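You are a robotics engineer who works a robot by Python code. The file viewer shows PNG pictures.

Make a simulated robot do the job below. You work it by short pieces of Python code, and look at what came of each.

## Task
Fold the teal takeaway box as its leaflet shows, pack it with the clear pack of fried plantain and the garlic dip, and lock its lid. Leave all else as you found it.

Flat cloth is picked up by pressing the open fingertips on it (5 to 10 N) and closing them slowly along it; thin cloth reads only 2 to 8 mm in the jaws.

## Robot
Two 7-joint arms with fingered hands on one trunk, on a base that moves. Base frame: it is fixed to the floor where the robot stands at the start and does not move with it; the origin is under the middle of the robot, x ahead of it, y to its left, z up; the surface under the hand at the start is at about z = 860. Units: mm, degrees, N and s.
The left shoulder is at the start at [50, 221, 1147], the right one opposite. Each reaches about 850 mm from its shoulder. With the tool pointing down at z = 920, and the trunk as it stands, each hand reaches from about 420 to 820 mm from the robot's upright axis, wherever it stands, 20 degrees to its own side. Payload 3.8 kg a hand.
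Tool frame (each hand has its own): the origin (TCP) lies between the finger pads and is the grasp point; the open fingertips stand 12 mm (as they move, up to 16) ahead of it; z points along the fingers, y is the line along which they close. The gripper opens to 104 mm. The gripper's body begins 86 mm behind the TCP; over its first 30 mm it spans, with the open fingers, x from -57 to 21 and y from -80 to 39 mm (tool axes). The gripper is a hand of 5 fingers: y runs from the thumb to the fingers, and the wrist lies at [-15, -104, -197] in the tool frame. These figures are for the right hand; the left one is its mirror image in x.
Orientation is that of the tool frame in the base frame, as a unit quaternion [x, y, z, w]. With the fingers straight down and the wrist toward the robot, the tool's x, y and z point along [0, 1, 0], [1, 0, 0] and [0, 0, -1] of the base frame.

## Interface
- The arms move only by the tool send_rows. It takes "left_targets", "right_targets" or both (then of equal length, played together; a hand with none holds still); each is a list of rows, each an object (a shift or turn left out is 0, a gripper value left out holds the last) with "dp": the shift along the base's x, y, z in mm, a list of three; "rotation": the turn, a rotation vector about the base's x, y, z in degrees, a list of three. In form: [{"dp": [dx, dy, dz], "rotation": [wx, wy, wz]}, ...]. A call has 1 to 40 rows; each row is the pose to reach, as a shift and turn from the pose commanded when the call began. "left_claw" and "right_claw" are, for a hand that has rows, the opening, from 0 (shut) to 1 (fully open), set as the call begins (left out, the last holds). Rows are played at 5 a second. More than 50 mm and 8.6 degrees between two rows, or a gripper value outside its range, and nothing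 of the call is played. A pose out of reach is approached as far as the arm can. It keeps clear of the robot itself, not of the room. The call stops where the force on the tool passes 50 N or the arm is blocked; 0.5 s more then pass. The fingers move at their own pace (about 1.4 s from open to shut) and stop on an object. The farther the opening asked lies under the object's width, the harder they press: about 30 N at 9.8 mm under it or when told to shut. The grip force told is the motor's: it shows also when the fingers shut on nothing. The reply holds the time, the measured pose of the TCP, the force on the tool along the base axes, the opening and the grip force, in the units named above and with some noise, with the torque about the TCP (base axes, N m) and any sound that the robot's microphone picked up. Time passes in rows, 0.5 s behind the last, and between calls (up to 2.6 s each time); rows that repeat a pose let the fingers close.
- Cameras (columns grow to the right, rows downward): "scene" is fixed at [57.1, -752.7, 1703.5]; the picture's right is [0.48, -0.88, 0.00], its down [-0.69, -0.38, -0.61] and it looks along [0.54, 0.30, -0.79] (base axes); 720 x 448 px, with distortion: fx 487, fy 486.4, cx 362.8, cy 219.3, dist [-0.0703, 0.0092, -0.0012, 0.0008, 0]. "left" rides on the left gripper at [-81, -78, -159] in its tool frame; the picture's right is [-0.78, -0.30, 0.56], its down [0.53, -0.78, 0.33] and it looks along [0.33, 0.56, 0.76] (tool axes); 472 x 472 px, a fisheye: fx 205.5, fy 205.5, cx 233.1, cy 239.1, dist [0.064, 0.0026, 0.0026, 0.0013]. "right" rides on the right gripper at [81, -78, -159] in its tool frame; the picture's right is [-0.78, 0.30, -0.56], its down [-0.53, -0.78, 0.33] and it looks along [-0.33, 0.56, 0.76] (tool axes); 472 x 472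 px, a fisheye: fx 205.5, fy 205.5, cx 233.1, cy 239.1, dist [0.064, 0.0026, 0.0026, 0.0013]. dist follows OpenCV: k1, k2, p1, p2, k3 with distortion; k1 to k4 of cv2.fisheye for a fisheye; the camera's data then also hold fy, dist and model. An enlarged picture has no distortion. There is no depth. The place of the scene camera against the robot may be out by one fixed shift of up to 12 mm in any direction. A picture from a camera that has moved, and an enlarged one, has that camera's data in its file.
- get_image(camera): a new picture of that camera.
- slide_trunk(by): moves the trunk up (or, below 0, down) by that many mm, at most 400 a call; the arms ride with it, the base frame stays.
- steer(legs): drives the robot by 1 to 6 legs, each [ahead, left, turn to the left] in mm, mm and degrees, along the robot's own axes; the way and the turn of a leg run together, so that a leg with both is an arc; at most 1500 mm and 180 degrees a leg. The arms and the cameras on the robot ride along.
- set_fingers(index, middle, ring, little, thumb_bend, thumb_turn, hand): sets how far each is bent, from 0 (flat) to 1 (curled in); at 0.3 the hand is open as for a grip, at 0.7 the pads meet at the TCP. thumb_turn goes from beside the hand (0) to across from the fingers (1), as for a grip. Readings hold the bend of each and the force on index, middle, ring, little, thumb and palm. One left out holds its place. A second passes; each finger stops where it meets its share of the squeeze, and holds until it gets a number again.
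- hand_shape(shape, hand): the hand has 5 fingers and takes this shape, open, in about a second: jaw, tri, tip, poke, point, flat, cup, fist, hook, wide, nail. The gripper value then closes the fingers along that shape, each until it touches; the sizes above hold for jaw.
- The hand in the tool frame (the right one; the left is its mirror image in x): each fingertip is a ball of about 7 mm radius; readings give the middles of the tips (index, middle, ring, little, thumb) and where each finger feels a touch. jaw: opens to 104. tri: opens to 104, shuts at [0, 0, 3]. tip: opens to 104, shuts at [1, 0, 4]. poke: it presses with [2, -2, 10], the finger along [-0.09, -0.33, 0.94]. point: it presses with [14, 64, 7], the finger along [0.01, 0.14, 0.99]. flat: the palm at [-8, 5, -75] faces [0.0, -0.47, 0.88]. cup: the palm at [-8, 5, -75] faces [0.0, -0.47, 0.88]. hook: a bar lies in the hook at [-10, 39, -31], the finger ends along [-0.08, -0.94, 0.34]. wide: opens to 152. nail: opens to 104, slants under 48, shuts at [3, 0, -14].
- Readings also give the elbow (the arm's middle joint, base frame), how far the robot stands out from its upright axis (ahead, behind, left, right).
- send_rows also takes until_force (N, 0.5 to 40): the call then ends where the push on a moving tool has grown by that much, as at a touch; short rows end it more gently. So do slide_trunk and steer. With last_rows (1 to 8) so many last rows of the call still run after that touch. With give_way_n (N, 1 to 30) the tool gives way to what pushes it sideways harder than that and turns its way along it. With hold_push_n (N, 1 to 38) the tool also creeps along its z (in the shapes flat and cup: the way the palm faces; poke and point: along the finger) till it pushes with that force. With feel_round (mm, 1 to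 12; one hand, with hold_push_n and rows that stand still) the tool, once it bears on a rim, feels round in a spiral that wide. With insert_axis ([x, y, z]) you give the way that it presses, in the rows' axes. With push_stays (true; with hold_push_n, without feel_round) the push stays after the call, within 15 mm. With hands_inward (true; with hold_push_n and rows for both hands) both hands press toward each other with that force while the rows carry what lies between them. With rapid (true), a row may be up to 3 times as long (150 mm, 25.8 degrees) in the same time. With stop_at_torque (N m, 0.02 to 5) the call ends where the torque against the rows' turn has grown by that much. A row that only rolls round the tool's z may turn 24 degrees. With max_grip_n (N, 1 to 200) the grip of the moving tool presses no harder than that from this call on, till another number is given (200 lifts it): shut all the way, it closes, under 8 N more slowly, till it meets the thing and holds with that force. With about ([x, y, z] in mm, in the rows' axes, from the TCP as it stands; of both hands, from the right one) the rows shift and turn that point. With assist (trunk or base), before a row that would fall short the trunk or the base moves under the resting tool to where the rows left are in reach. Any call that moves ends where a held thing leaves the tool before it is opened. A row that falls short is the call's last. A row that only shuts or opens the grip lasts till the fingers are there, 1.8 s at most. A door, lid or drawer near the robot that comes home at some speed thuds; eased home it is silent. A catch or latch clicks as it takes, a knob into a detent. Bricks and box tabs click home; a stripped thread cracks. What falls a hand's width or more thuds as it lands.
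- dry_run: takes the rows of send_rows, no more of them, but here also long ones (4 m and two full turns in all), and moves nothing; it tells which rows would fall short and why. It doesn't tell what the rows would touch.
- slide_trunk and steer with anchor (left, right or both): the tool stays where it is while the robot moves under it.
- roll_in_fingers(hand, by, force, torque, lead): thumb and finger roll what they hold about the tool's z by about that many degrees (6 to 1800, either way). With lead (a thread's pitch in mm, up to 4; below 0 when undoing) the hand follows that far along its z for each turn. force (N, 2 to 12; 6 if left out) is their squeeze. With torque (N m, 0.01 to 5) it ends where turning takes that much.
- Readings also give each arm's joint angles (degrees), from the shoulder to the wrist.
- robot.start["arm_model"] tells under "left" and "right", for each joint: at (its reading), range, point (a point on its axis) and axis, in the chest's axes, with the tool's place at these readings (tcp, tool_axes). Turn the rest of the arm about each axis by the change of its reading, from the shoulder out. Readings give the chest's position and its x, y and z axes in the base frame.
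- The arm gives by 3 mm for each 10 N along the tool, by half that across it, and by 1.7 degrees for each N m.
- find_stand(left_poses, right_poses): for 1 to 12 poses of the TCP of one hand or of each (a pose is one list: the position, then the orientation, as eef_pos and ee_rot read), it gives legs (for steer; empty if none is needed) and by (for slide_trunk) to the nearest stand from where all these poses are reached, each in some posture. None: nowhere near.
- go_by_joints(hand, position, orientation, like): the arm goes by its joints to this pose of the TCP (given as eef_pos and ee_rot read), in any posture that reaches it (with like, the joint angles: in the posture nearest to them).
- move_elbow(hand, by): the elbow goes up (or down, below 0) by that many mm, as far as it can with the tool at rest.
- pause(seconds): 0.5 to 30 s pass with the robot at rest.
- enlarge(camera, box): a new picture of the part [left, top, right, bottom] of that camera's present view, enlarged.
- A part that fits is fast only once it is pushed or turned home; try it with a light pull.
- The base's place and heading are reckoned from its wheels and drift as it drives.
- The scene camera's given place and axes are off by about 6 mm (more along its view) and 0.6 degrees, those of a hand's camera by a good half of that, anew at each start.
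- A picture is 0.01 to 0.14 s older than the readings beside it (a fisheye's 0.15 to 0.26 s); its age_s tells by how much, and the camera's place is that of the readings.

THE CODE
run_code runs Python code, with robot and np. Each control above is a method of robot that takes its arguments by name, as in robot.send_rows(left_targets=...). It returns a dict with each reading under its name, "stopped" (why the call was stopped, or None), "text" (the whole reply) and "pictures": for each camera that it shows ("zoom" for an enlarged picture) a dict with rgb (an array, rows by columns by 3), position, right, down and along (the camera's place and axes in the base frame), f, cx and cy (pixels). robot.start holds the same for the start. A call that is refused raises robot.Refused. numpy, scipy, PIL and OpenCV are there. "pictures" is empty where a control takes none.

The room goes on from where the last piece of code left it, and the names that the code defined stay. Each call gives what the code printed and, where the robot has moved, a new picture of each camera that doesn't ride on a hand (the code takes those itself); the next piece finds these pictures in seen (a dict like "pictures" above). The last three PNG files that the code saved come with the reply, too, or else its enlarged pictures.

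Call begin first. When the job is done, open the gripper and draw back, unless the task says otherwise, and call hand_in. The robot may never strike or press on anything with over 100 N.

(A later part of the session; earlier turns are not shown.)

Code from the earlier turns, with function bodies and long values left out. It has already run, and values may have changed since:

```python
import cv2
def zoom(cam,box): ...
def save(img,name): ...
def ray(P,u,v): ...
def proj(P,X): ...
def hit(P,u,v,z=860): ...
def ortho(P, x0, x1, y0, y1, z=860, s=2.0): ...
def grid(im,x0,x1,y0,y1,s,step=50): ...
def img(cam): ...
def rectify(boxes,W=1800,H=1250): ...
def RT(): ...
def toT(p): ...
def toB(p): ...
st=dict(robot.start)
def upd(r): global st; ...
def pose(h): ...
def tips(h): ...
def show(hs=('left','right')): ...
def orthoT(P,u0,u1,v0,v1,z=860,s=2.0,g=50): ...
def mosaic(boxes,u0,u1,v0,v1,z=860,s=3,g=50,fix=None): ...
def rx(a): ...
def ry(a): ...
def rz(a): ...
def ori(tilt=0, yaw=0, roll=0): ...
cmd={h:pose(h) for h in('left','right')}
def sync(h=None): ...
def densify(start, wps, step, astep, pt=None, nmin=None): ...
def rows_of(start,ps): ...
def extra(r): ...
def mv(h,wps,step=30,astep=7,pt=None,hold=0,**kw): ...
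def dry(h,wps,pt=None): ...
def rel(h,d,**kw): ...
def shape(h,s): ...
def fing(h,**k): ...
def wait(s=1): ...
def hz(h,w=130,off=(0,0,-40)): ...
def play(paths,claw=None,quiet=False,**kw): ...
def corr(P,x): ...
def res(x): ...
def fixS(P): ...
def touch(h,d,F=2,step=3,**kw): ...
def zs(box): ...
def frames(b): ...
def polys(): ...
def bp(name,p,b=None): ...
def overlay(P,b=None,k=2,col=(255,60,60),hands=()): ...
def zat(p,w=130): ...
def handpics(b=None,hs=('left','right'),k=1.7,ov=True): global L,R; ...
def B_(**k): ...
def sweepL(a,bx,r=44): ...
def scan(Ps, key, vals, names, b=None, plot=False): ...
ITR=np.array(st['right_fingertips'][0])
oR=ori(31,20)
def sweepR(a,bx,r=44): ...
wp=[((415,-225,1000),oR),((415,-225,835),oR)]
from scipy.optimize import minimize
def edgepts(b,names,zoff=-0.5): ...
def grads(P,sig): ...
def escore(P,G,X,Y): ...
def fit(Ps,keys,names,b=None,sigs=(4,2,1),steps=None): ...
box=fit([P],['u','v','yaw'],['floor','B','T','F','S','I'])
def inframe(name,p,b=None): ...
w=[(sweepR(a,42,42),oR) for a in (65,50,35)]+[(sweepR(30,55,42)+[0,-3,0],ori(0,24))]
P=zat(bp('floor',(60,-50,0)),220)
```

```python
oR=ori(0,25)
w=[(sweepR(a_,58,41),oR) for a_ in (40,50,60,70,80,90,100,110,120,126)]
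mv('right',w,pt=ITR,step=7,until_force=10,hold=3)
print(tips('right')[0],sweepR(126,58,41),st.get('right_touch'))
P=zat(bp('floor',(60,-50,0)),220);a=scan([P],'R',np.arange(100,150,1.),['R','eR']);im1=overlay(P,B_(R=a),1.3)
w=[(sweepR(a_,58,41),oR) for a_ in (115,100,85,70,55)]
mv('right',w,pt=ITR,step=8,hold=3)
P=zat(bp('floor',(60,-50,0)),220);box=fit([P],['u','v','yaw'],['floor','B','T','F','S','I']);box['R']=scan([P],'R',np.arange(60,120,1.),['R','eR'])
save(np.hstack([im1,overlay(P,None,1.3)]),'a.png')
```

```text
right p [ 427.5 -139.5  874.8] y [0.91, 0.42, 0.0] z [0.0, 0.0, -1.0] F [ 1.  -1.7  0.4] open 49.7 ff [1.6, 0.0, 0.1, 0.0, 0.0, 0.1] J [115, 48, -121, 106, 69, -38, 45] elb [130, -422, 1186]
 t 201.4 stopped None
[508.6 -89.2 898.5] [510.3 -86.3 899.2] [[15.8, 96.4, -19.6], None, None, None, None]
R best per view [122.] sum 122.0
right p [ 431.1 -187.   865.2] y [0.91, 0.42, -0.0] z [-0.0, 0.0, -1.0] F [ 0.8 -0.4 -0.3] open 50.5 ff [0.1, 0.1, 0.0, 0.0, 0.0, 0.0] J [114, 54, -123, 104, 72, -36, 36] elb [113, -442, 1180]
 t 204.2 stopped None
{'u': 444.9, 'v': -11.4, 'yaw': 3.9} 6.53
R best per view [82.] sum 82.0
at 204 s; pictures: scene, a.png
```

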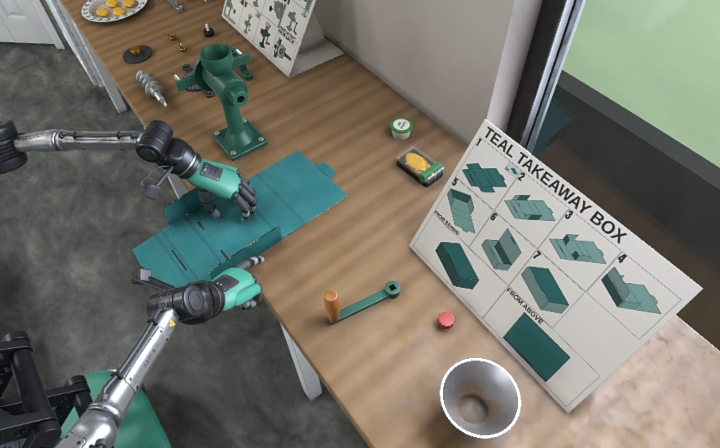

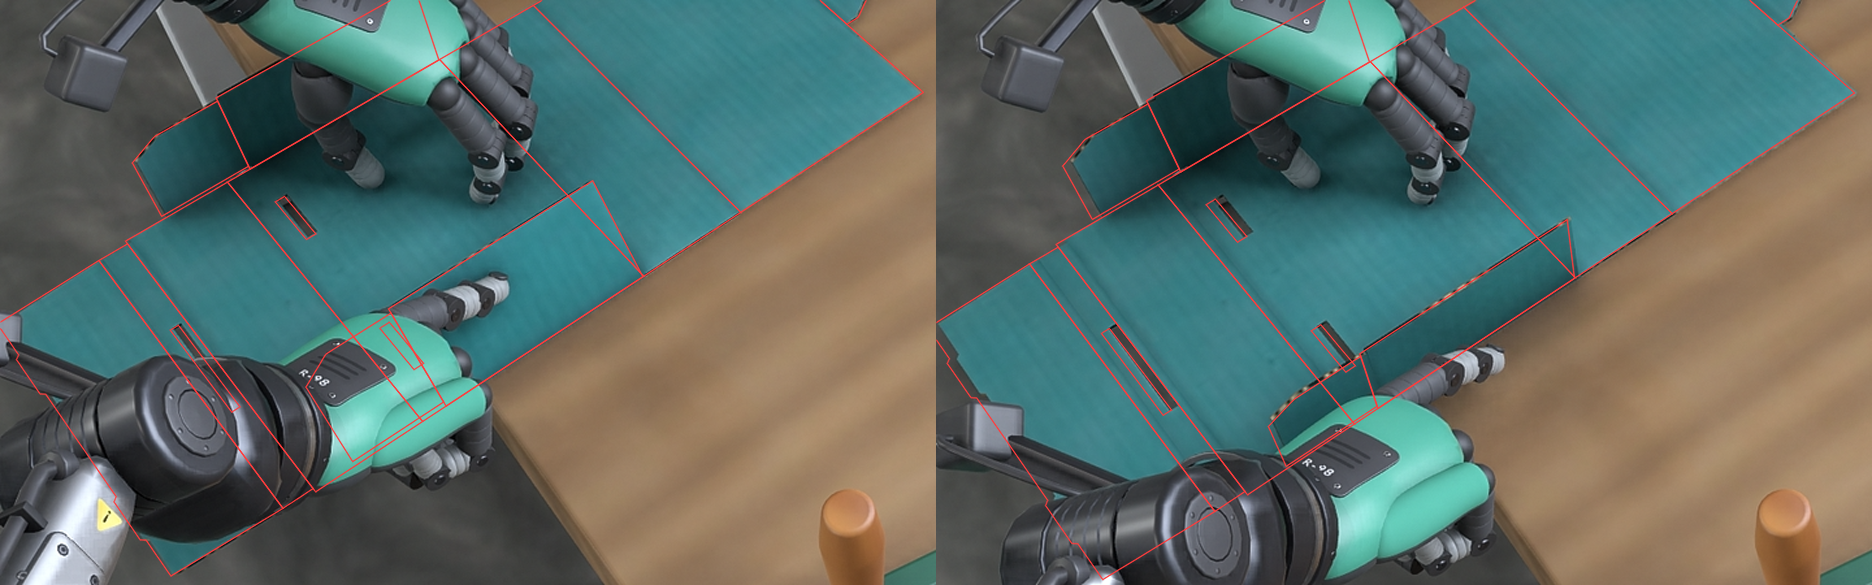

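```python
box.update(u=447.5,v=-11.3,yaw=3.7)
w=[(sweepR(a_,58,41),oR) for a_ in (70,80,90,100,110,120,128,134,134,134,120,100,85,70,55)]
mv('right',w,pt=ITR,step=8,until_force=10,hold=1)
mv('right',((400,-230,920),oR),pt=ITR,hold=1)
r=upd(robot.move_elbow(hand='right',by=-130));show('right');print(extra(r))
P=zat(bp('floor',(60,-20,0)),220);box=fit([P],['u','v','yaw','R','L'],['floor','B','F','S','I','L','R','eL','eR'],B_(R=90),sigs=(2,1))
save(overlay(P),'a.png')
```

```text
right p [ 431.  -186.6  864.7] y [0.91, 0.42, -0.0] z [-0.0, 0.0, -1.0] F [ 0.3 -0.3 -0.6] open 50.5 ff [0.1, 0.0, 0.0, 0.0, 0.1, 0.0] J [111, 54, -121, 103, 72, -36, 35] elb [110, -442, 1177]
 t 209.9 stopped None
right p [ 317.1 -281.3  894.8] y [0.91, 0.42, -0.0] z [-0.0, 0.0, -1.0] F [ 0.4 -1.3  0.1] open 50.5 ff [0.0, 0.0, 0.1, 0.0, 0.1, 0.0] J [118, 89, -120, 126, 73, -46, 18] elb [-49, -511, 1143]
 t 211.8 stopped None
right p [ 316.9 -282.   895. ] y [0.91, 0.42, -0.0] z [-0.0, 0.0, -1.0] F [ 0.5  1.2 -0.2] open 50.6 ff [0.0, 0.0, 0.0, 0.0, 0.1, 0.0] J [117, 89, -120, 126, 74, -46, 18] elb [-45, -512, 1147]
 t 215.4 stopped None
['right hand out of reach, approached as far as the arm can: row 1']
{'u': 448.7, 'v': -11.3, 'yaw': 3.4, 'R': 91.4, 'L': 88.7} 7.88
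at 215 s; pictures: scene, a.png
```

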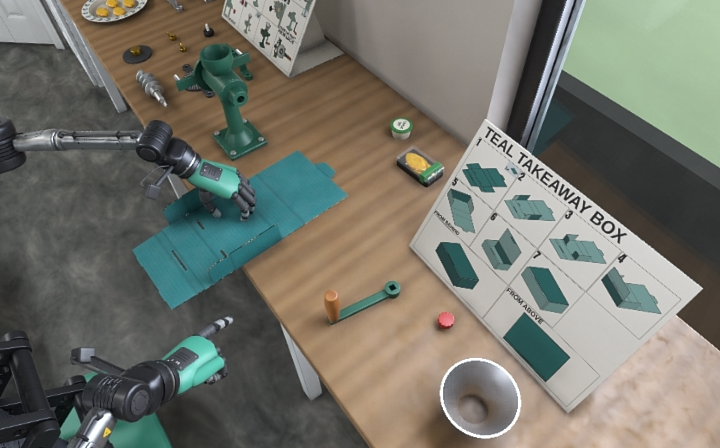

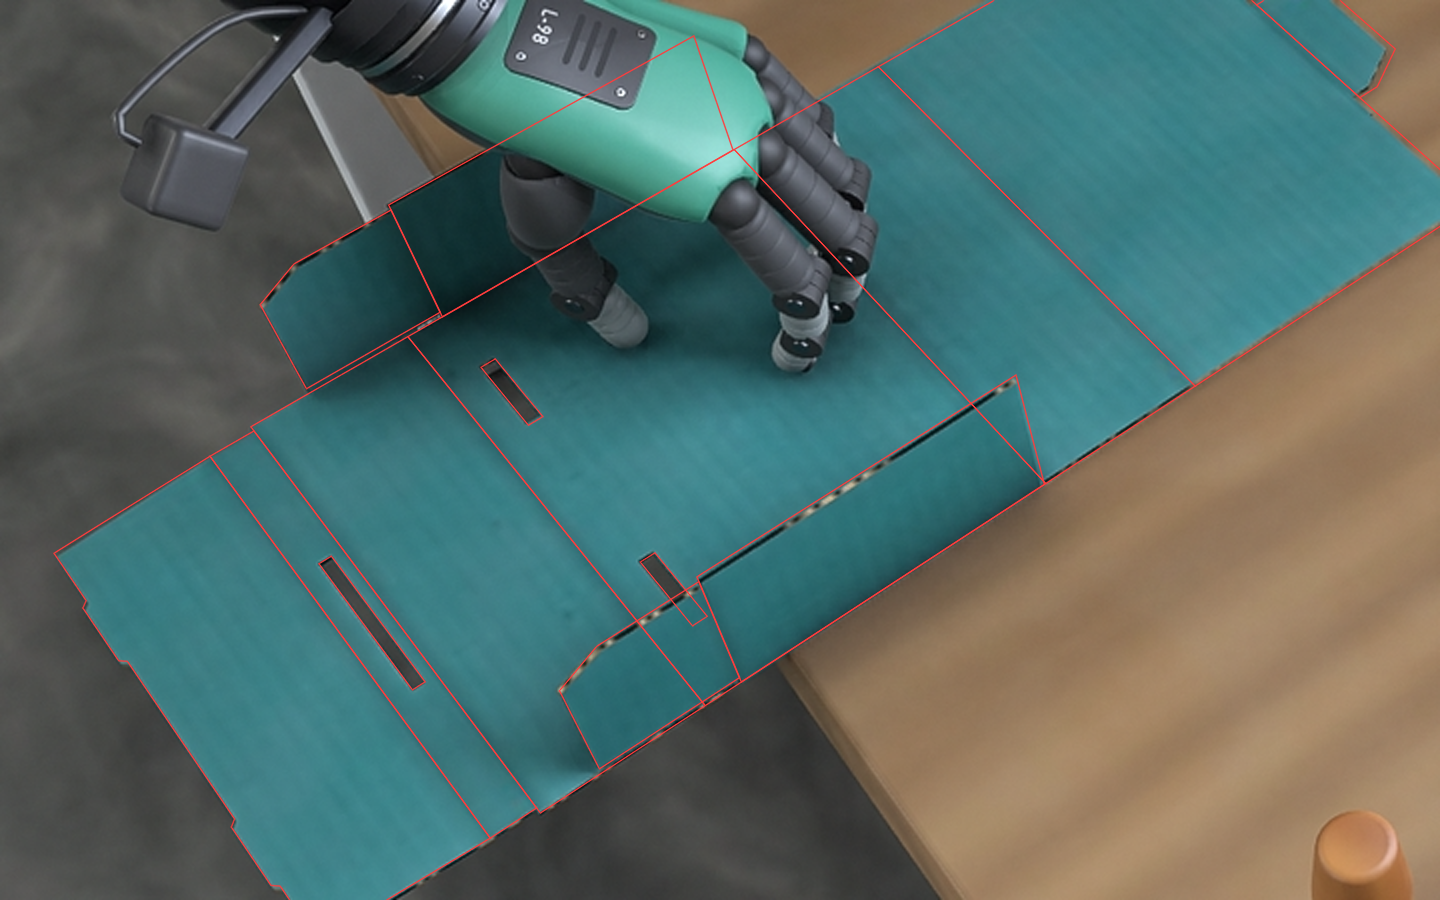

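```python
box.update(u=448,R=90,L=89.5)
oR=ori(-8,22)
def earR(a,r=37,h=17,off=8.5): return bp('eR',(-r,-h,-off),B_(eR=a,R=90))
def earL(a,r=37,h=17,off=8.5): return bp('eL',(-r,h,-off),B_(eL=a,L=90))
print(earR(0),earR(90),earR(130))
w0=[(earR(0,off=30)+[0,0,25],oR),(earR(0,off=16),oR)]
w=[(earR(a_),oR) for a_ in range(0,121,15)]+[(earR(128),oR)]
dry('right',w0+w,pt=ITR)
mv('right',w0,pt=ITR,step=20,hold=1)
mv('right',w[:5],pt=ITR,step=6,until_force=6,hold=1)
print(tips('right')[0],earR(60),st.get('right_touch'))
save(handpics(B_(eR=60)),'a.png')
```

```text
[ 430.2 -117.1  878. ] [455.9 -70.  878. ] [481.9 -71.7 878. ]
every row is in reach
right fingertips at the last pose, as now bent (base frame): [[407.0, -264.0, 877.0], [309.0, -282.0, 925.0], [306.0, -297.0, 929.0], [306.0, -309.0, 934.0], [343.0, -255.0, 888.0]]
right p [ 343.8 -173.3  868. ] y [0.92, 0.37, -0.14] z [-0.13, -0.06, -0.99] F [-0.4  0.  -0.7] open 50.6 ff [0.1, 0.0, 0.1, 0.0, 0.0, 0.1] J [111, 60, -118, 119, 66, -51, 46] elb [85, -465, 1173]
 t 217.2 stopped None
right p [ 353.4 -128.7  867. ] y [0.92, 0.37, -0.14] z [-0.13, -0.06, -0.99] F [ 0.3 -0.6 -0.3] open 53.1 ff [0.6, 0.1, 0.1, 0.0, 0.0, 0.0] J [110, 52, -116, 116, 65, -52, 52] elb [119, -436, 1177]
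 t 219.9 stopped None
[442.8 -76.  881.1] [439.2 -80.2 878. ] [[12.2, 106.9, -28.5], None, None, None, None]
at 220 s; pictures: scene, a.png
```

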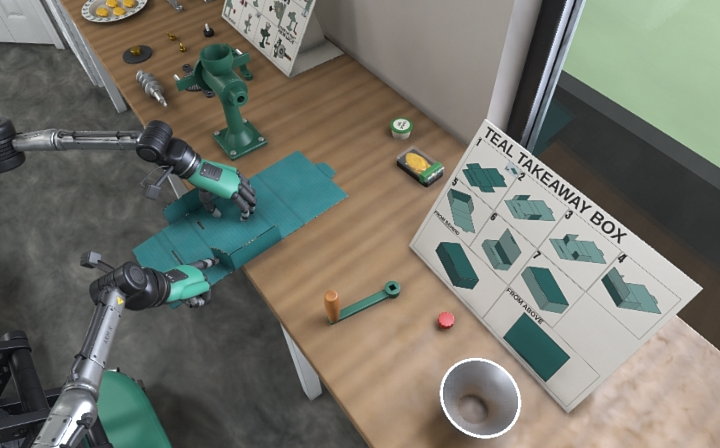

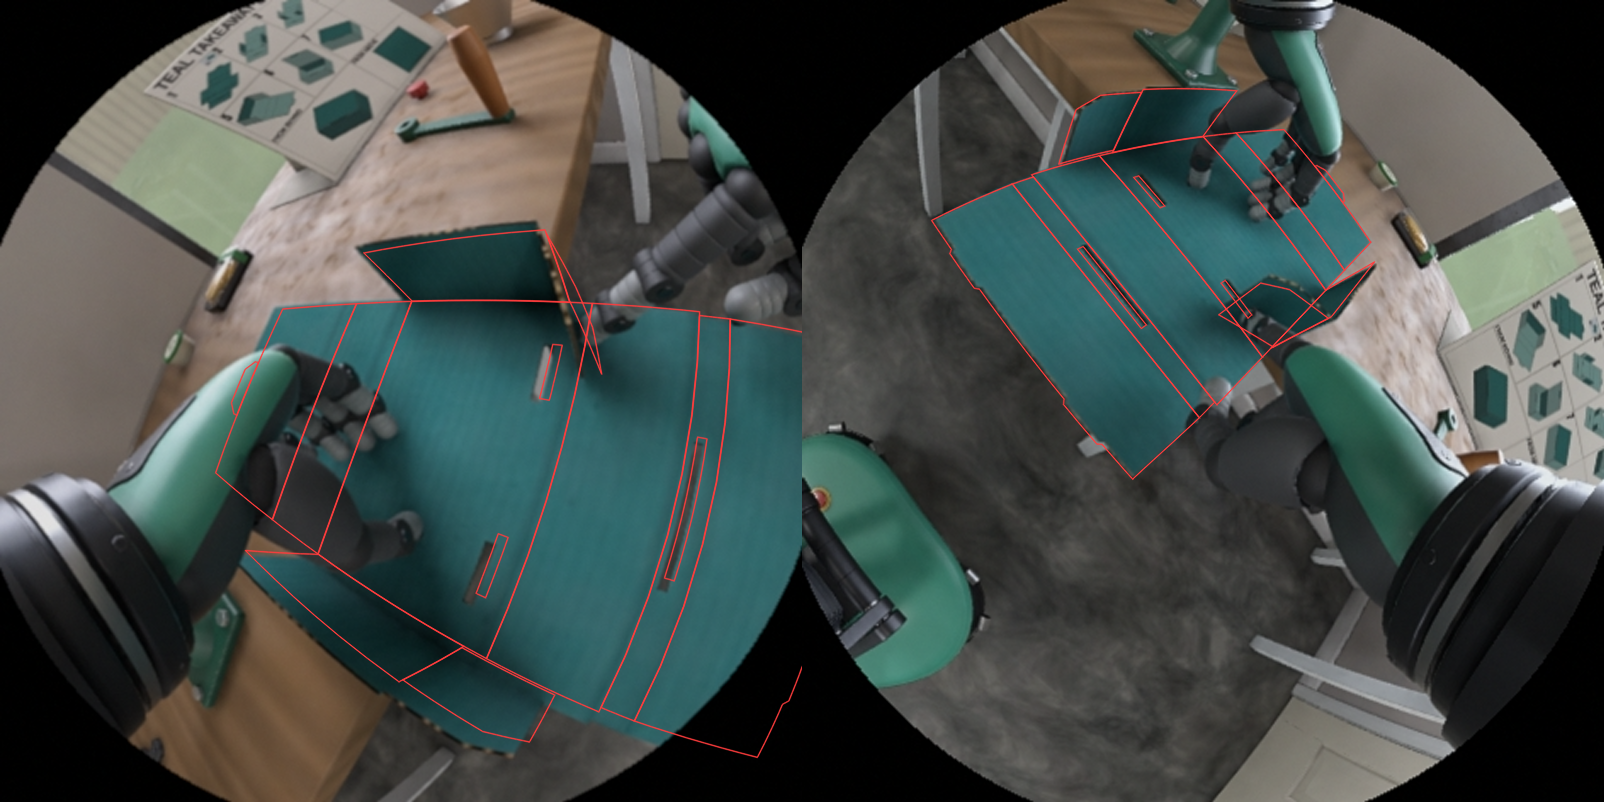

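```python
mv('right',[(earR(a_,r=35),oR) for a_ in (75,90,105,115,122)],pt=ITR,step=6,until_force=6,hold=2)
print(tips('right')[0],earR(122,r=35),st.get('right_touch'))
P=zat(bp('floor',(20,-50,20)),150);a=scan([P],'eR',np.arange(100,150,1.),['eR']);im1=overlay(P,B_(eR=a),1.3)
mv('right',[(earR(a_,r=35),oR) for a_ in (105,90,70)]+[(earR(60,r=35,off=25),oR)],pt=ITR,step=8,hold=2)
P=zat(bp('floor',(20,-50,20)),150);box['eR']=scan([P],'eR',np.arange(60,120,1.),['eR'])
save(np.hstack([im1,overlay(P,None,1.3)]),'a.png')
```

```text
right p [ 388.2 -121.1  866.1] y [0.92, 0.37, -0.14] z [-0.13, -0.05, -0.99] F [0.2 0.1 0.1] open 55.2 ff [0.2, 0.1, 0.1, 0.0, 0.0, 0.1] J [108, 47, -114, 108, 69, -50, 48] elb [138, -416, 1175]
 t 223.2 stopped None
[478.8 -66.1 883.1] [475.9 -71.6 878. ] [[14.0, 110.3, -33.4], None, None, None, None]
eR best per view [113.] sum 113.0
right p [ 338.1 -139.6  867.1] y [0.92, 0.37, -0.14] z [-0.13, -0.05, -0.99] F [-0.3 -0.3 -0.4] open 49.9 ff [0.0, 0.0, 0.1, 0.0, 0.0, 0.0] J [112, 55, -117, 120, 65, -52, 52] elb [109, -447, 1177]
 t 225.8 stopped None
eR best per view [87.] sum 87.0
at 226 s; pictures: scene, a.png
```

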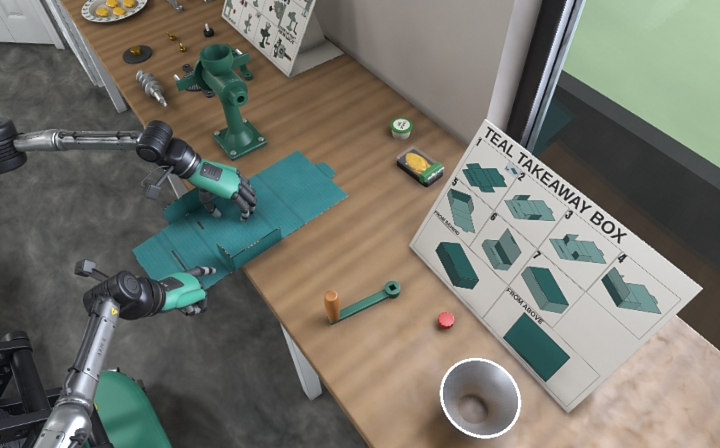

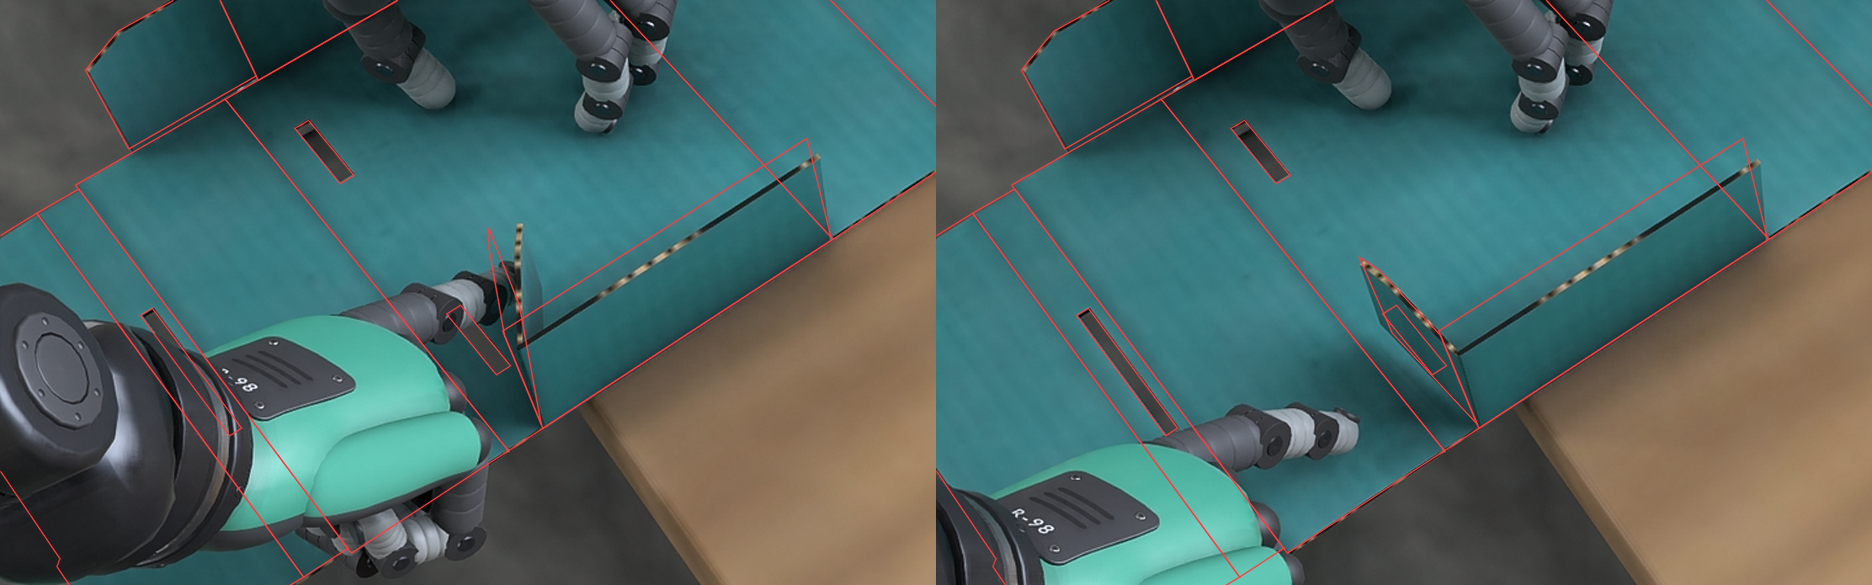

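```python
box=fit([P],['R','eR'],['R','eR'],B_(R=80,eR=88),sigs=(3,2,1))
wait(5)
P=zat(bp('floor',(20,-50,20)),150)
box=fit([P],['R','eR'],['R','eR'],sigs=(2,1))
save(overlay(P),'a.png')
```

```text
{'R': 80.8, 'eR': 84.7} 11.67
{'R': 80.8, 'eR': 84.6} 11.7
at 231 s; pictures: scene, a.png
```

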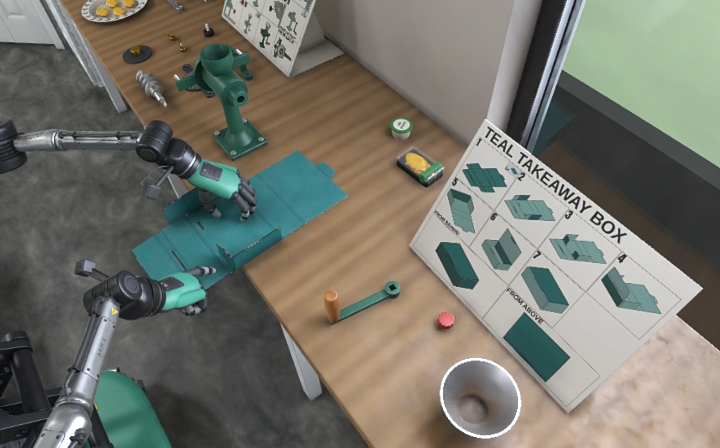

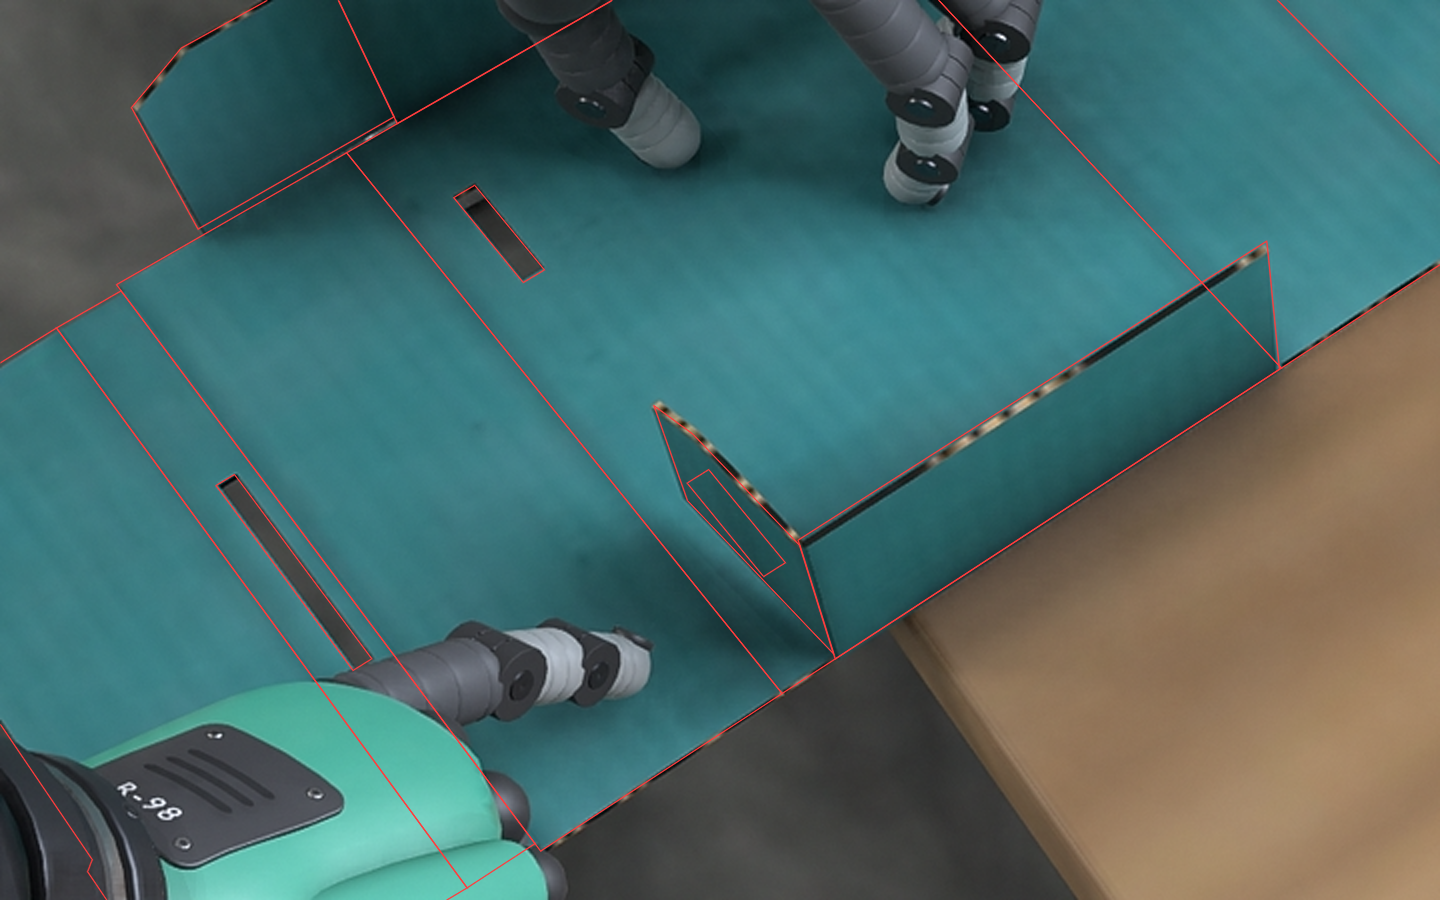

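```python
wait(0.5);sync('right');ITR=np.array(st['right_fingertips'][0])
oR=ori(0,28)
mv('right',[((420,-170,900),oR),(sweepR(55,50,42),oR)],pt=ITR,step=20)
mv('right',[(sweepR(a_,50,42),oR) for a_ in (70,80,88,95)],pt=ITR,step=4,until_force=4,hold=3)
print(tips('right')[0],sweepR(95,50,42))
P=zat(bp('floor',(20,-50,20)),150);b1=fit([P],['R','eR'],['R','eR'],B_(R=92),sigs=(3,2,1));im1=overlay(P,b1,1.3)
mv('right',[(sweepR(a_,50,42),oR) for a_ in (80,55)]+[((440,-190,900),oR)],pt=ITR,step=10,hold=2)
P=zat(bp('floor',(20,-50,20)),150);box['R']=scan([P],'R',np.arange(70,100,1.),['R']);box=fit([P],['R','eR'],['R','eR'],sigs=(2,1))
save(np.hstack([im1,overlay(P,None,1.3)]),'a.png')
```

```text
right p [ 425.9 -190.5  867.4] y [0.88, 0.47, -0.01] z [-0.01, 0.0, -1.0] F [-0.1 -0.5  0.4] open 49.9 ff [0.1, 0.1, 0.1, 0.0, 0.0, 0.0] J [110, 56, -119, 103, 76, -36, 27] elb [102, -447, 1172]
 t 233.8 stopped None
right p [ 426.2 -166.8  878. ] y [0.89, 0.46, -0.01] z [-0.01, 0.0, -1.0] F [ 0.9 -4.3 -1.8] open 50.3 ff [3.7, 0.0, 0.0, 0.0, 0.1, 0.1] J [111, 54, -117, 105, 74, -39, 33] elb [112, -442, 1178]
 t 236.5 stopped None
[ 506.1 -112.2  901. ] [ 503.8 -109.1  903.6]
{'R': 94.1, 'eR': 84.4} 9.77
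right p [ 361.2 -245.6  875.9] y [0.88, 0.47, -0.01] z [-0.01, 0.0, -1.0] F [-0.8  0.1 -0.2] open 50.7 ff [0.0, 0.0, 0.0, 0.0, 0.0, 0.0] J [114, 75, -120, 117, 74, -40, 21] elb [21, -498, 1159]
 t 239.6 stopped None
R best per view [89.] sum 89.0
{'R': 89.2, 'eR': 84.3} 10.93
at 240 s; pictures: scene, a.png
```

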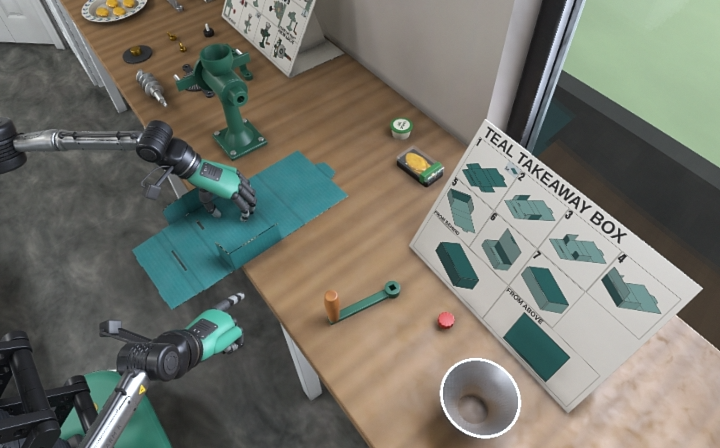

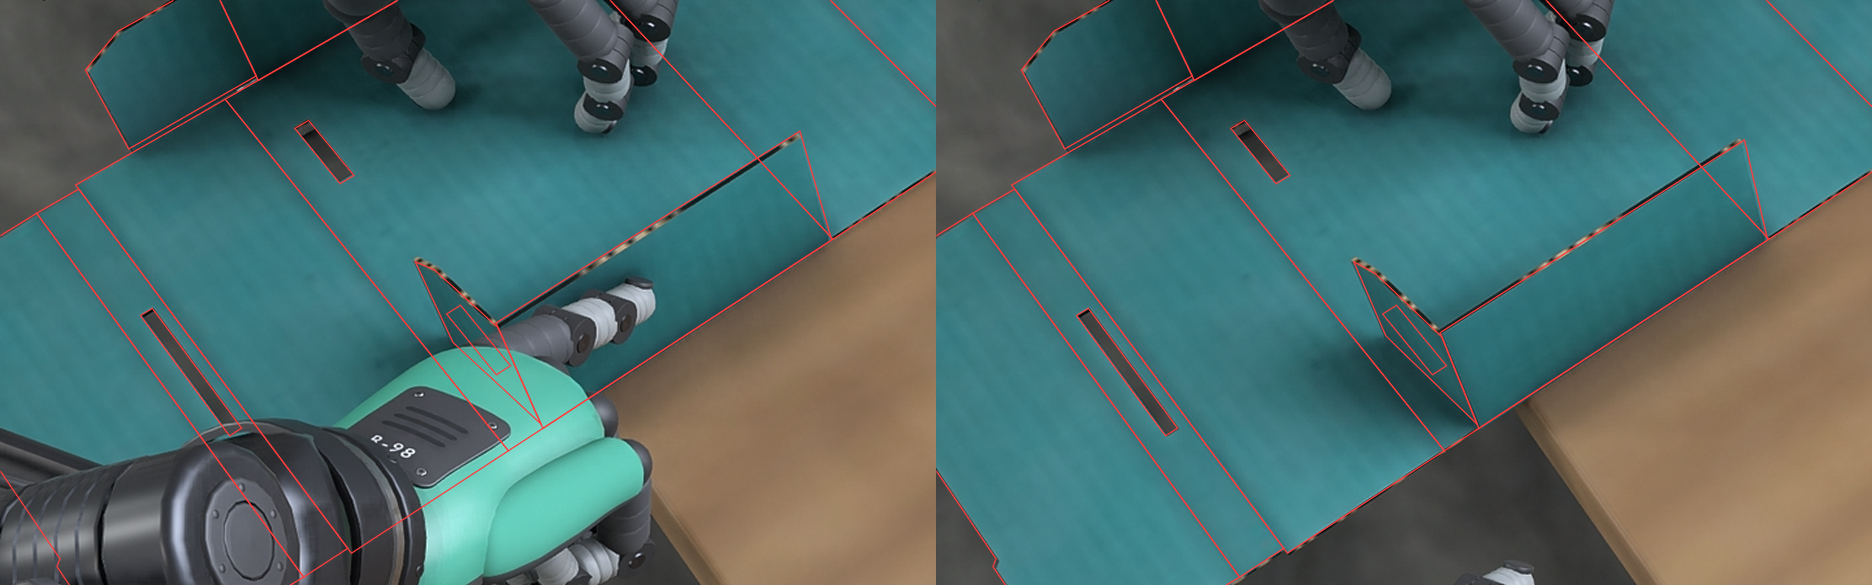

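```python
def release(h,d=(0,0,30)):
    mv(h,(cmd[h][0]+np.array(d,float),cmd[h][1]),quiet=True,hold=1,step=10);wait(0.5);sync(h)
def holdfloor(h,p,o,F=10):
    mv(h,[(p+[0,0,110],o),(p+[0,0,25],o)],hold=2,quiet=True)
    touch(h,(0,0,-20),F=4,step=2)
    mv(h,(cmd[h][0],cmd[h][1]),hold=7,hold_push_n=F,push_stays=True)
release('left',(0,0,100))
mv('left',((350,230,980),ori(-8,-22)))
shape('left','point');wait(1);fing('left',index=0)
mv('right',((400,-230,1000),ori(0,35)),quiet=True)
shape('right','jaw');wait(1);mv('right',(cmd['right'][0],None),claw=0.45,hold=4,quiet=True);wait(.5);sync()
P=zat(bp('floor',(60,0,0)),220);box=fit([P],['u','v','yaw'],['floor','B','F','S','I','L','R','eL','eR'],sigs=(2,1))
holdfloor('right',bp('floor',(82,-18,0)),ori(0,40))
ITL=np.array(st['left_fingertips'][0]);print(ITL)
oL=ori(-8,-20)
mv('left',[(earL(0,off=35)+[0,0,40],oL),(earL(0,off=16),oL)],pt=ITL,step=20,hold=2)
print(tips('left')[0],earL(0,off=16))
save(handpics(),'a.png')
```

```text
left p [348.6 232.3 979.4] y [0.92, -0.37, -0.13] z [-0.12, 0.05, -0.99] F [-0.5  1.  -0.1] open 47.4 ff [0.1, 0.1, 0.0, 0.0, 0.1, 0.1] J [79, 71, -62, 119, 77, -75, 25] elb [43, 488, 1123]
 t 245.0 stopped None
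left point [0.28, 0.96, 0.96, 0.96, 0.97, 0.58] [[-13.8, 62.9, -0.2], [9.8, -8.3, -52.1], [24.4, -9.8, -57.0], [36.8, -11.0, -61.2], [-19.8, 31.9, -27.9]] []
left [0.05, 1.0, 1.0, 1.0, 0.99, 0.87] [[-11.0, 89.5, -17.0], [11.1, -6.5, -56.7], [24.2, -8.9, -61.6], [37.0, -9.6, -66.9], [-16.6, 31.4, -26.6]] [0.0, 0.1, 0.1, 0.1, 0.0, 0.0] []
right jaw [0.29, 0.36, 0.34, 0.43, 0.33, 0.97] [[5.6, 60.0, 2.4], [-11.2, 51.0, 4.5], [-28.4, 54.6, 0.7], [-44.7, 46.4, -14.6], [1.2, -54.9, 3.0]] []
{'u': 449.1, 'v': -11.6, 'yaw': 3.9} 7.57
  >> stopped in row 9 (right hand): the force on the tool changed by as much as was asked; the commanded pose now lies on the row's line, as far along as the tool got
right p [532.2 -24.  874.4] y [0.76, 0.65, 0.0] z [0.0, 0.0, -1.0] F [0.7 0.6 1.8] open 46.9 ff [0.4, 0.4, 0.1, 0.0, 0.8, 0.0] J [101, 19, -110, 63, 100, -37, 2] elb [207, -291, 1152]
 t 261.4 stopped None
  tips [[551.3, 0.5, 870.2], [561.7, -12.7, 870.7], [508.0, -44.3, 871.6]] stopped in row 9 (right hand): the force on the tool changed by as much as was asked; the commanded pose now lies on the row's line, as far along as the tool got
right p [532.8 -23.9 874.4] y [0.76, 0.65, 0.01] z [0.01, 0.01, -1.0] F [-0.3 -1.1 10.2] open 46.4 ff [4.3, 0.0, 0.0, 0.0, 6.2, 0.0] J [100, 19, -110, 63, 100, -37, 2] elb [208, -291, 1154]
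 t 263.2 stopped None
[-11.3  96.1 -24.6]
left p [328.5 142.7 867. ] y [0.93, -0.34, -0.14] z [-0.13, 0.05, -0.99] F [-0.2  0.9  0.5] open 50.4 ff [0.1, 0.0, 0.0, 0.0, 0.0, 0.1] J [68, 59, -71, 123, 54, -71, 44] elb [82, 460, 1071]
 t 266.6 stopped None
[417.1  98.1 877.7] [417.6  98.5 878. ]
at 267 s; pictures: scene, a.png
```

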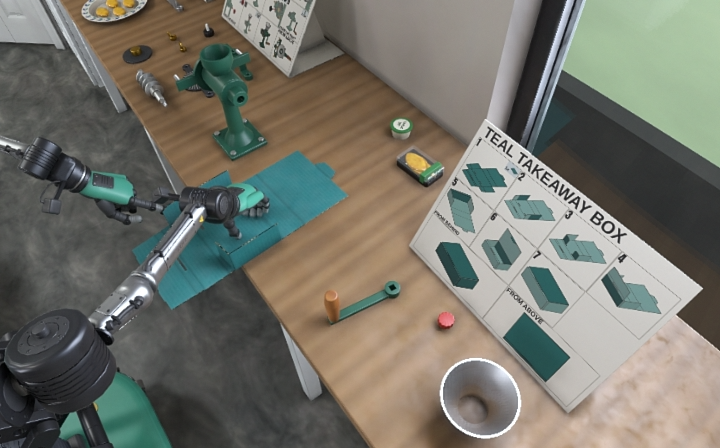

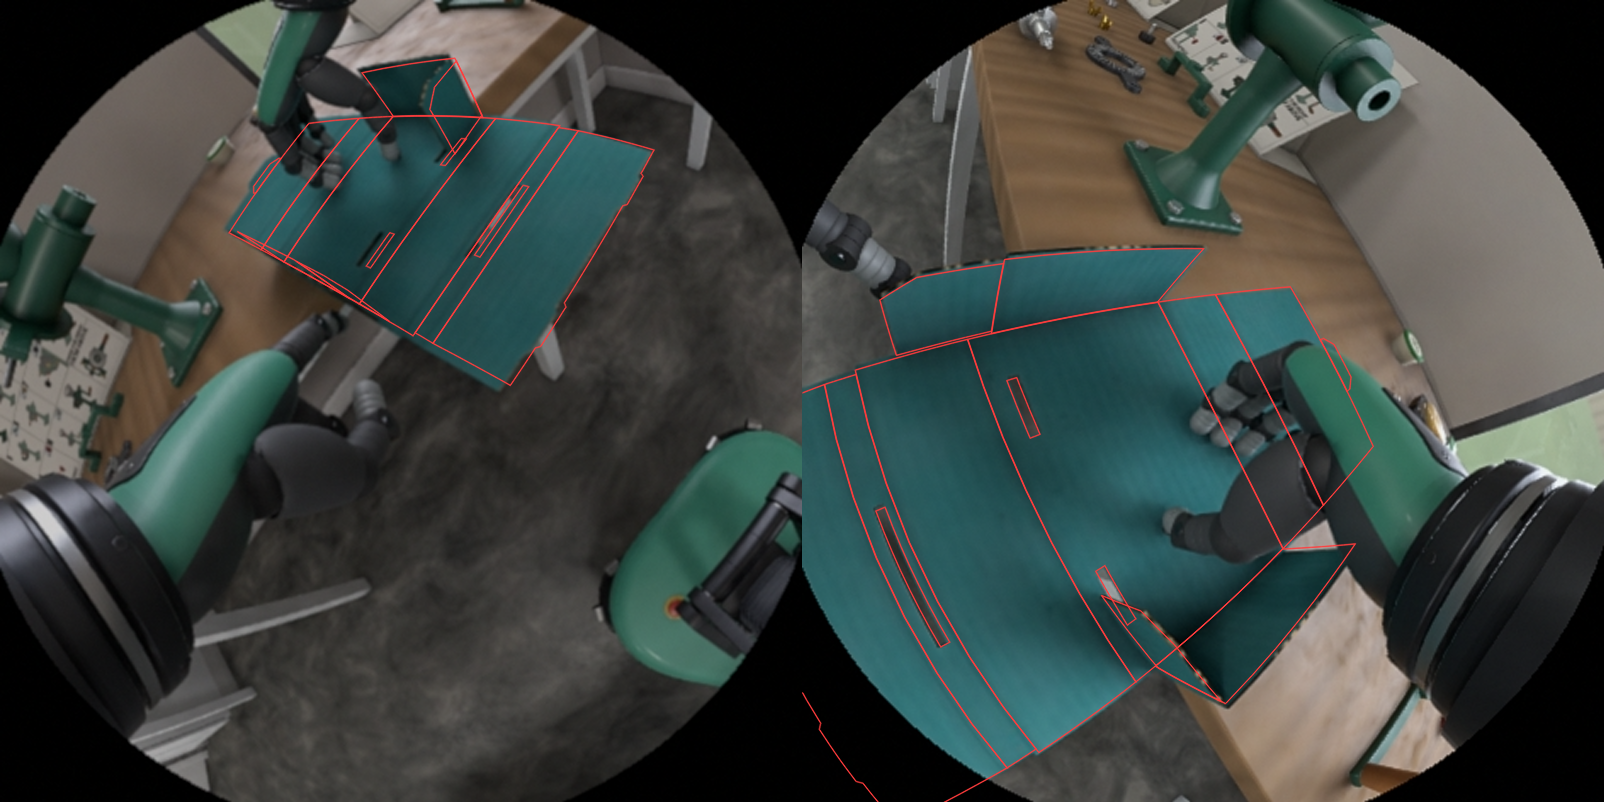

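```python
mv('left',[(earL(a_,r=37),oL) for a_ in (0,15,30,45,60,75,90,105,115,124)],pt=ITL,step=6,until_force=6,hold=2)
print(tips('left')[0],earL(124),st.get('left_touch'))
R=img('right');b1=dict(box);b1['eL']=scan([R],'eL',np.arange(100,150,1.),['eL']);b1=fit([R],['L','eL'],['L','eL'],b1,sigs=(2,1));im1=overlay(R,b1,1.8)
mv('left',[(earL(a_,r=37),oL) for a_ in (105,90,70)]+[(earL(60,r=35,off=25),oL)],pt=ITL,step=8,hold=2)
R=img('right');box['eL']=scan([R],'eL',np.arange(60,120,1.),['eL']);box=fit([R],['L','eL'],['L','eL'],sigs=(2,1))
save(np.hstack([im1,overlay(R,None,1.8)]),'a.png')
```

```text
left p [382.5  94.5 868.6] y [0.93, -0.34, -0.14] z [-0.13, 0.05, -0.99] F [-0.4 -0.1  0. ] open 56.3 ff [0.4, 0.0, 0.0, 0.0, 0.0, 0.1] J [72, 45, -72, 109, 53, -73, 43] elb [132, 406, 1058]
 t 271.4 stopped None
[477.3  51.  885.2] [471.6  50.6 878. ] [[-4.4, 107.3, -31.8], None, None, None, None]
eL best per view [103.] sum 103.0
{'L': 75.7, 'eL': 103.9} 6.62
left p [329.7 108.3 868.7] y [0.93, -0.34, -0.14] z [-0.13, 0.05, -0.99] F [0.3 0.3 0.6] open 50.1 ff [0.1, 0.0, 0.0, 0.0, 0.0, 0.0] J [70, 53, -73, 121, 52, -74, 48] elb [106, 439, 1066]
 t 274.4 stopped None
eL best per view [91.] sum 91.0
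{'L': 79.9, 'eL': 89.4} 7.99
at 274 s; pictures: scene, a.png
```

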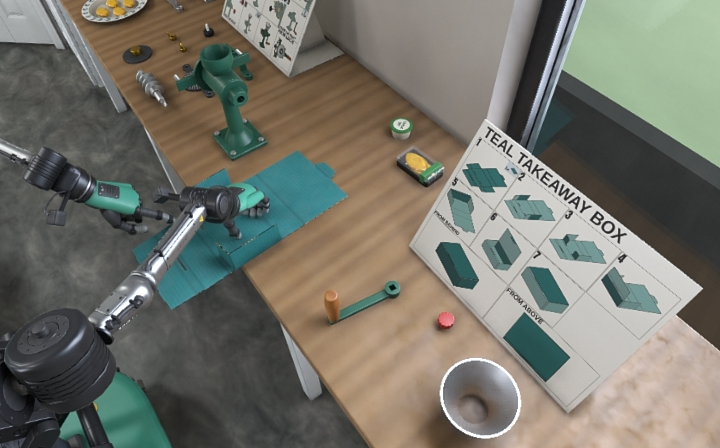

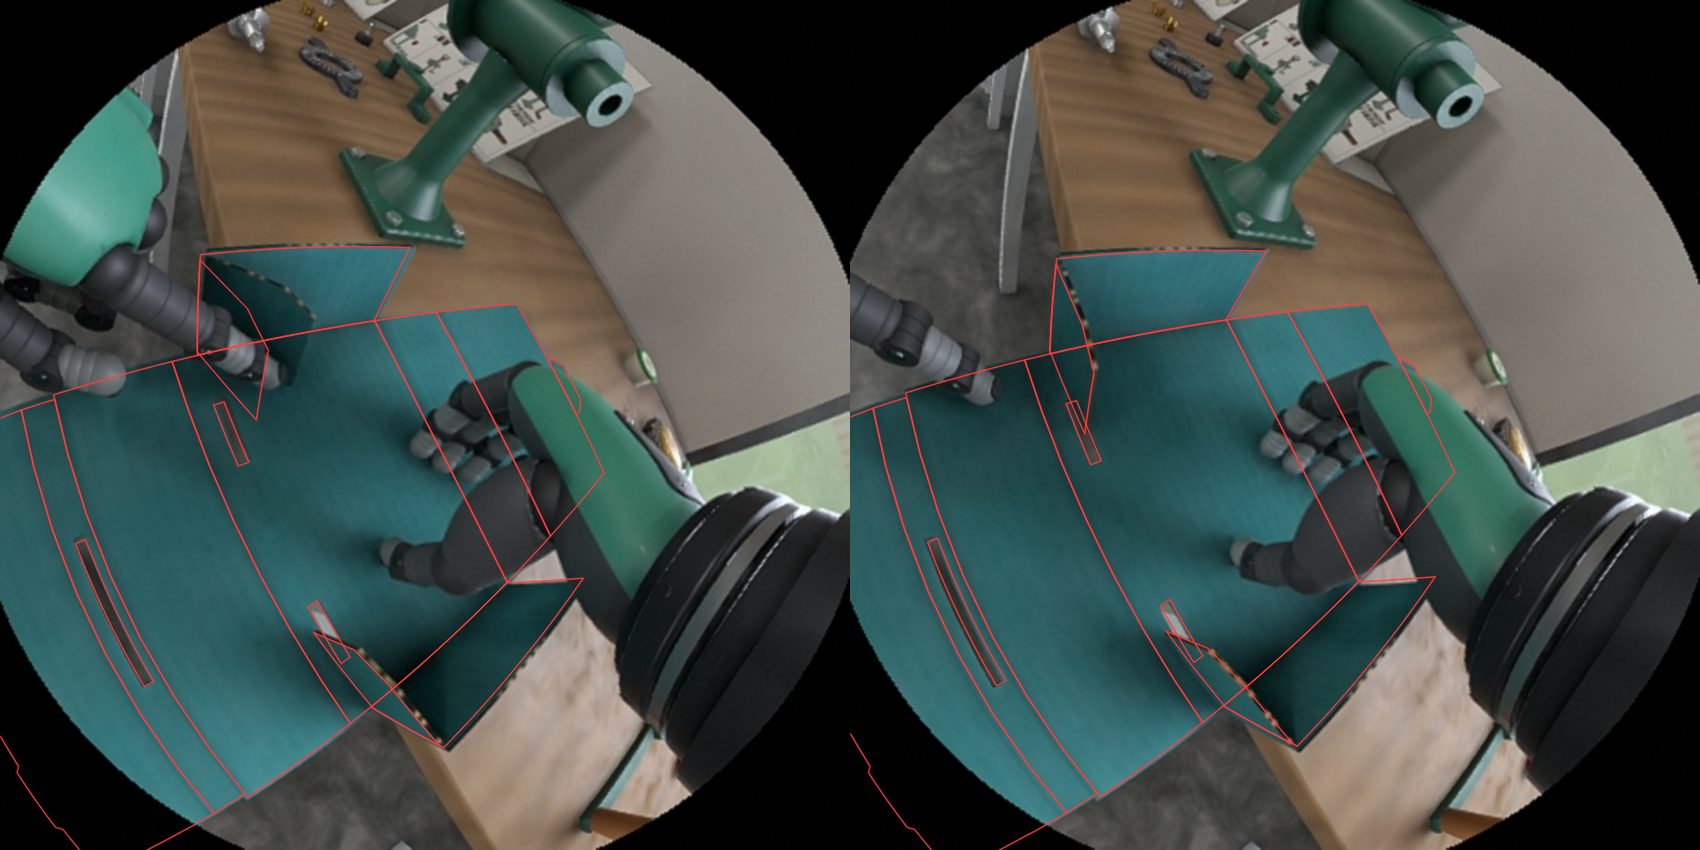

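```python
oL=ori(0,-25)
mv('left',[((410,150,900),oL),(sweepL(55,50,42),oL)],pt=ITL,step=20,quiet=True)
mv('left',[(sweepL(a_,50,42),oL) for a_ in (70,80,88,94)],pt=ITL,step=4,until_force=3,hold=3)
mv('left',[(sweepL(a_,50,42),oL) for a_ in (80,55)]+[((440,190,920),oL),((430,200,1000),oL)],pt=ITL,step=15,hold=1,quiet=True)
release('right',(0,0,100))
mv('right',((420,-300,1020),ori(0,45)),hold=1)
P=zat(bp('floor',(40,0,10)),180);box=fit([P],['u','v','yaw','L','R','eL','eR'],['floor','B','F','S','I','L','R','eL','eR'],B_(L=89,eL=86),sigs=(2,1))
save(overlay(P),'a.png')
```

```text
>> stopped in row 12 (left hand): the force on the tool changed by as much as was asked; the commanded pose now lies on the row's line, as far along as the tool got
left p [408.  144.3 880.9] y [0.91, -0.41, -0.0] z [-0.0, -0.0, -1.0] F [-0.7  2.9 -0.6] open 53.0 ff [1.4, 0.0, 0.0, 0.0, 0.0, 0.1] J [70, 55, -70, 110, 56, -60, 32] elb [97, 444, 1070]
 t 280.0 stopped stopped in row 12 (left hand): the force on the tool changed by as much as was asked; the commanded pose now lies on the row's line, as far along as the tool got
  !! off target right [-0.4  1.3 -6.4]
right p [ 419.2 -300.3 1020.3] y [0.71, 0.71, 0.0] z [-0.0, 0.0, -1.0] F [ 0.5 -0.6  0.1] open 45.9 ff [0.0, 0.0, 0.0, 0.1, 0.0, 0.0] J [115, 70, -100, 93, 111, -61, -25] elb [46, -484, 1184]
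 t 289.6 stopped None
{'u': 448.4, 'v': -11.2, 'yaw': 3.7, 'L': 91.3, 'R': 90.3, 'eL': 88.2, 'eR': 82.9} 7.71
at 290 s; pictures: scene, a.png
```

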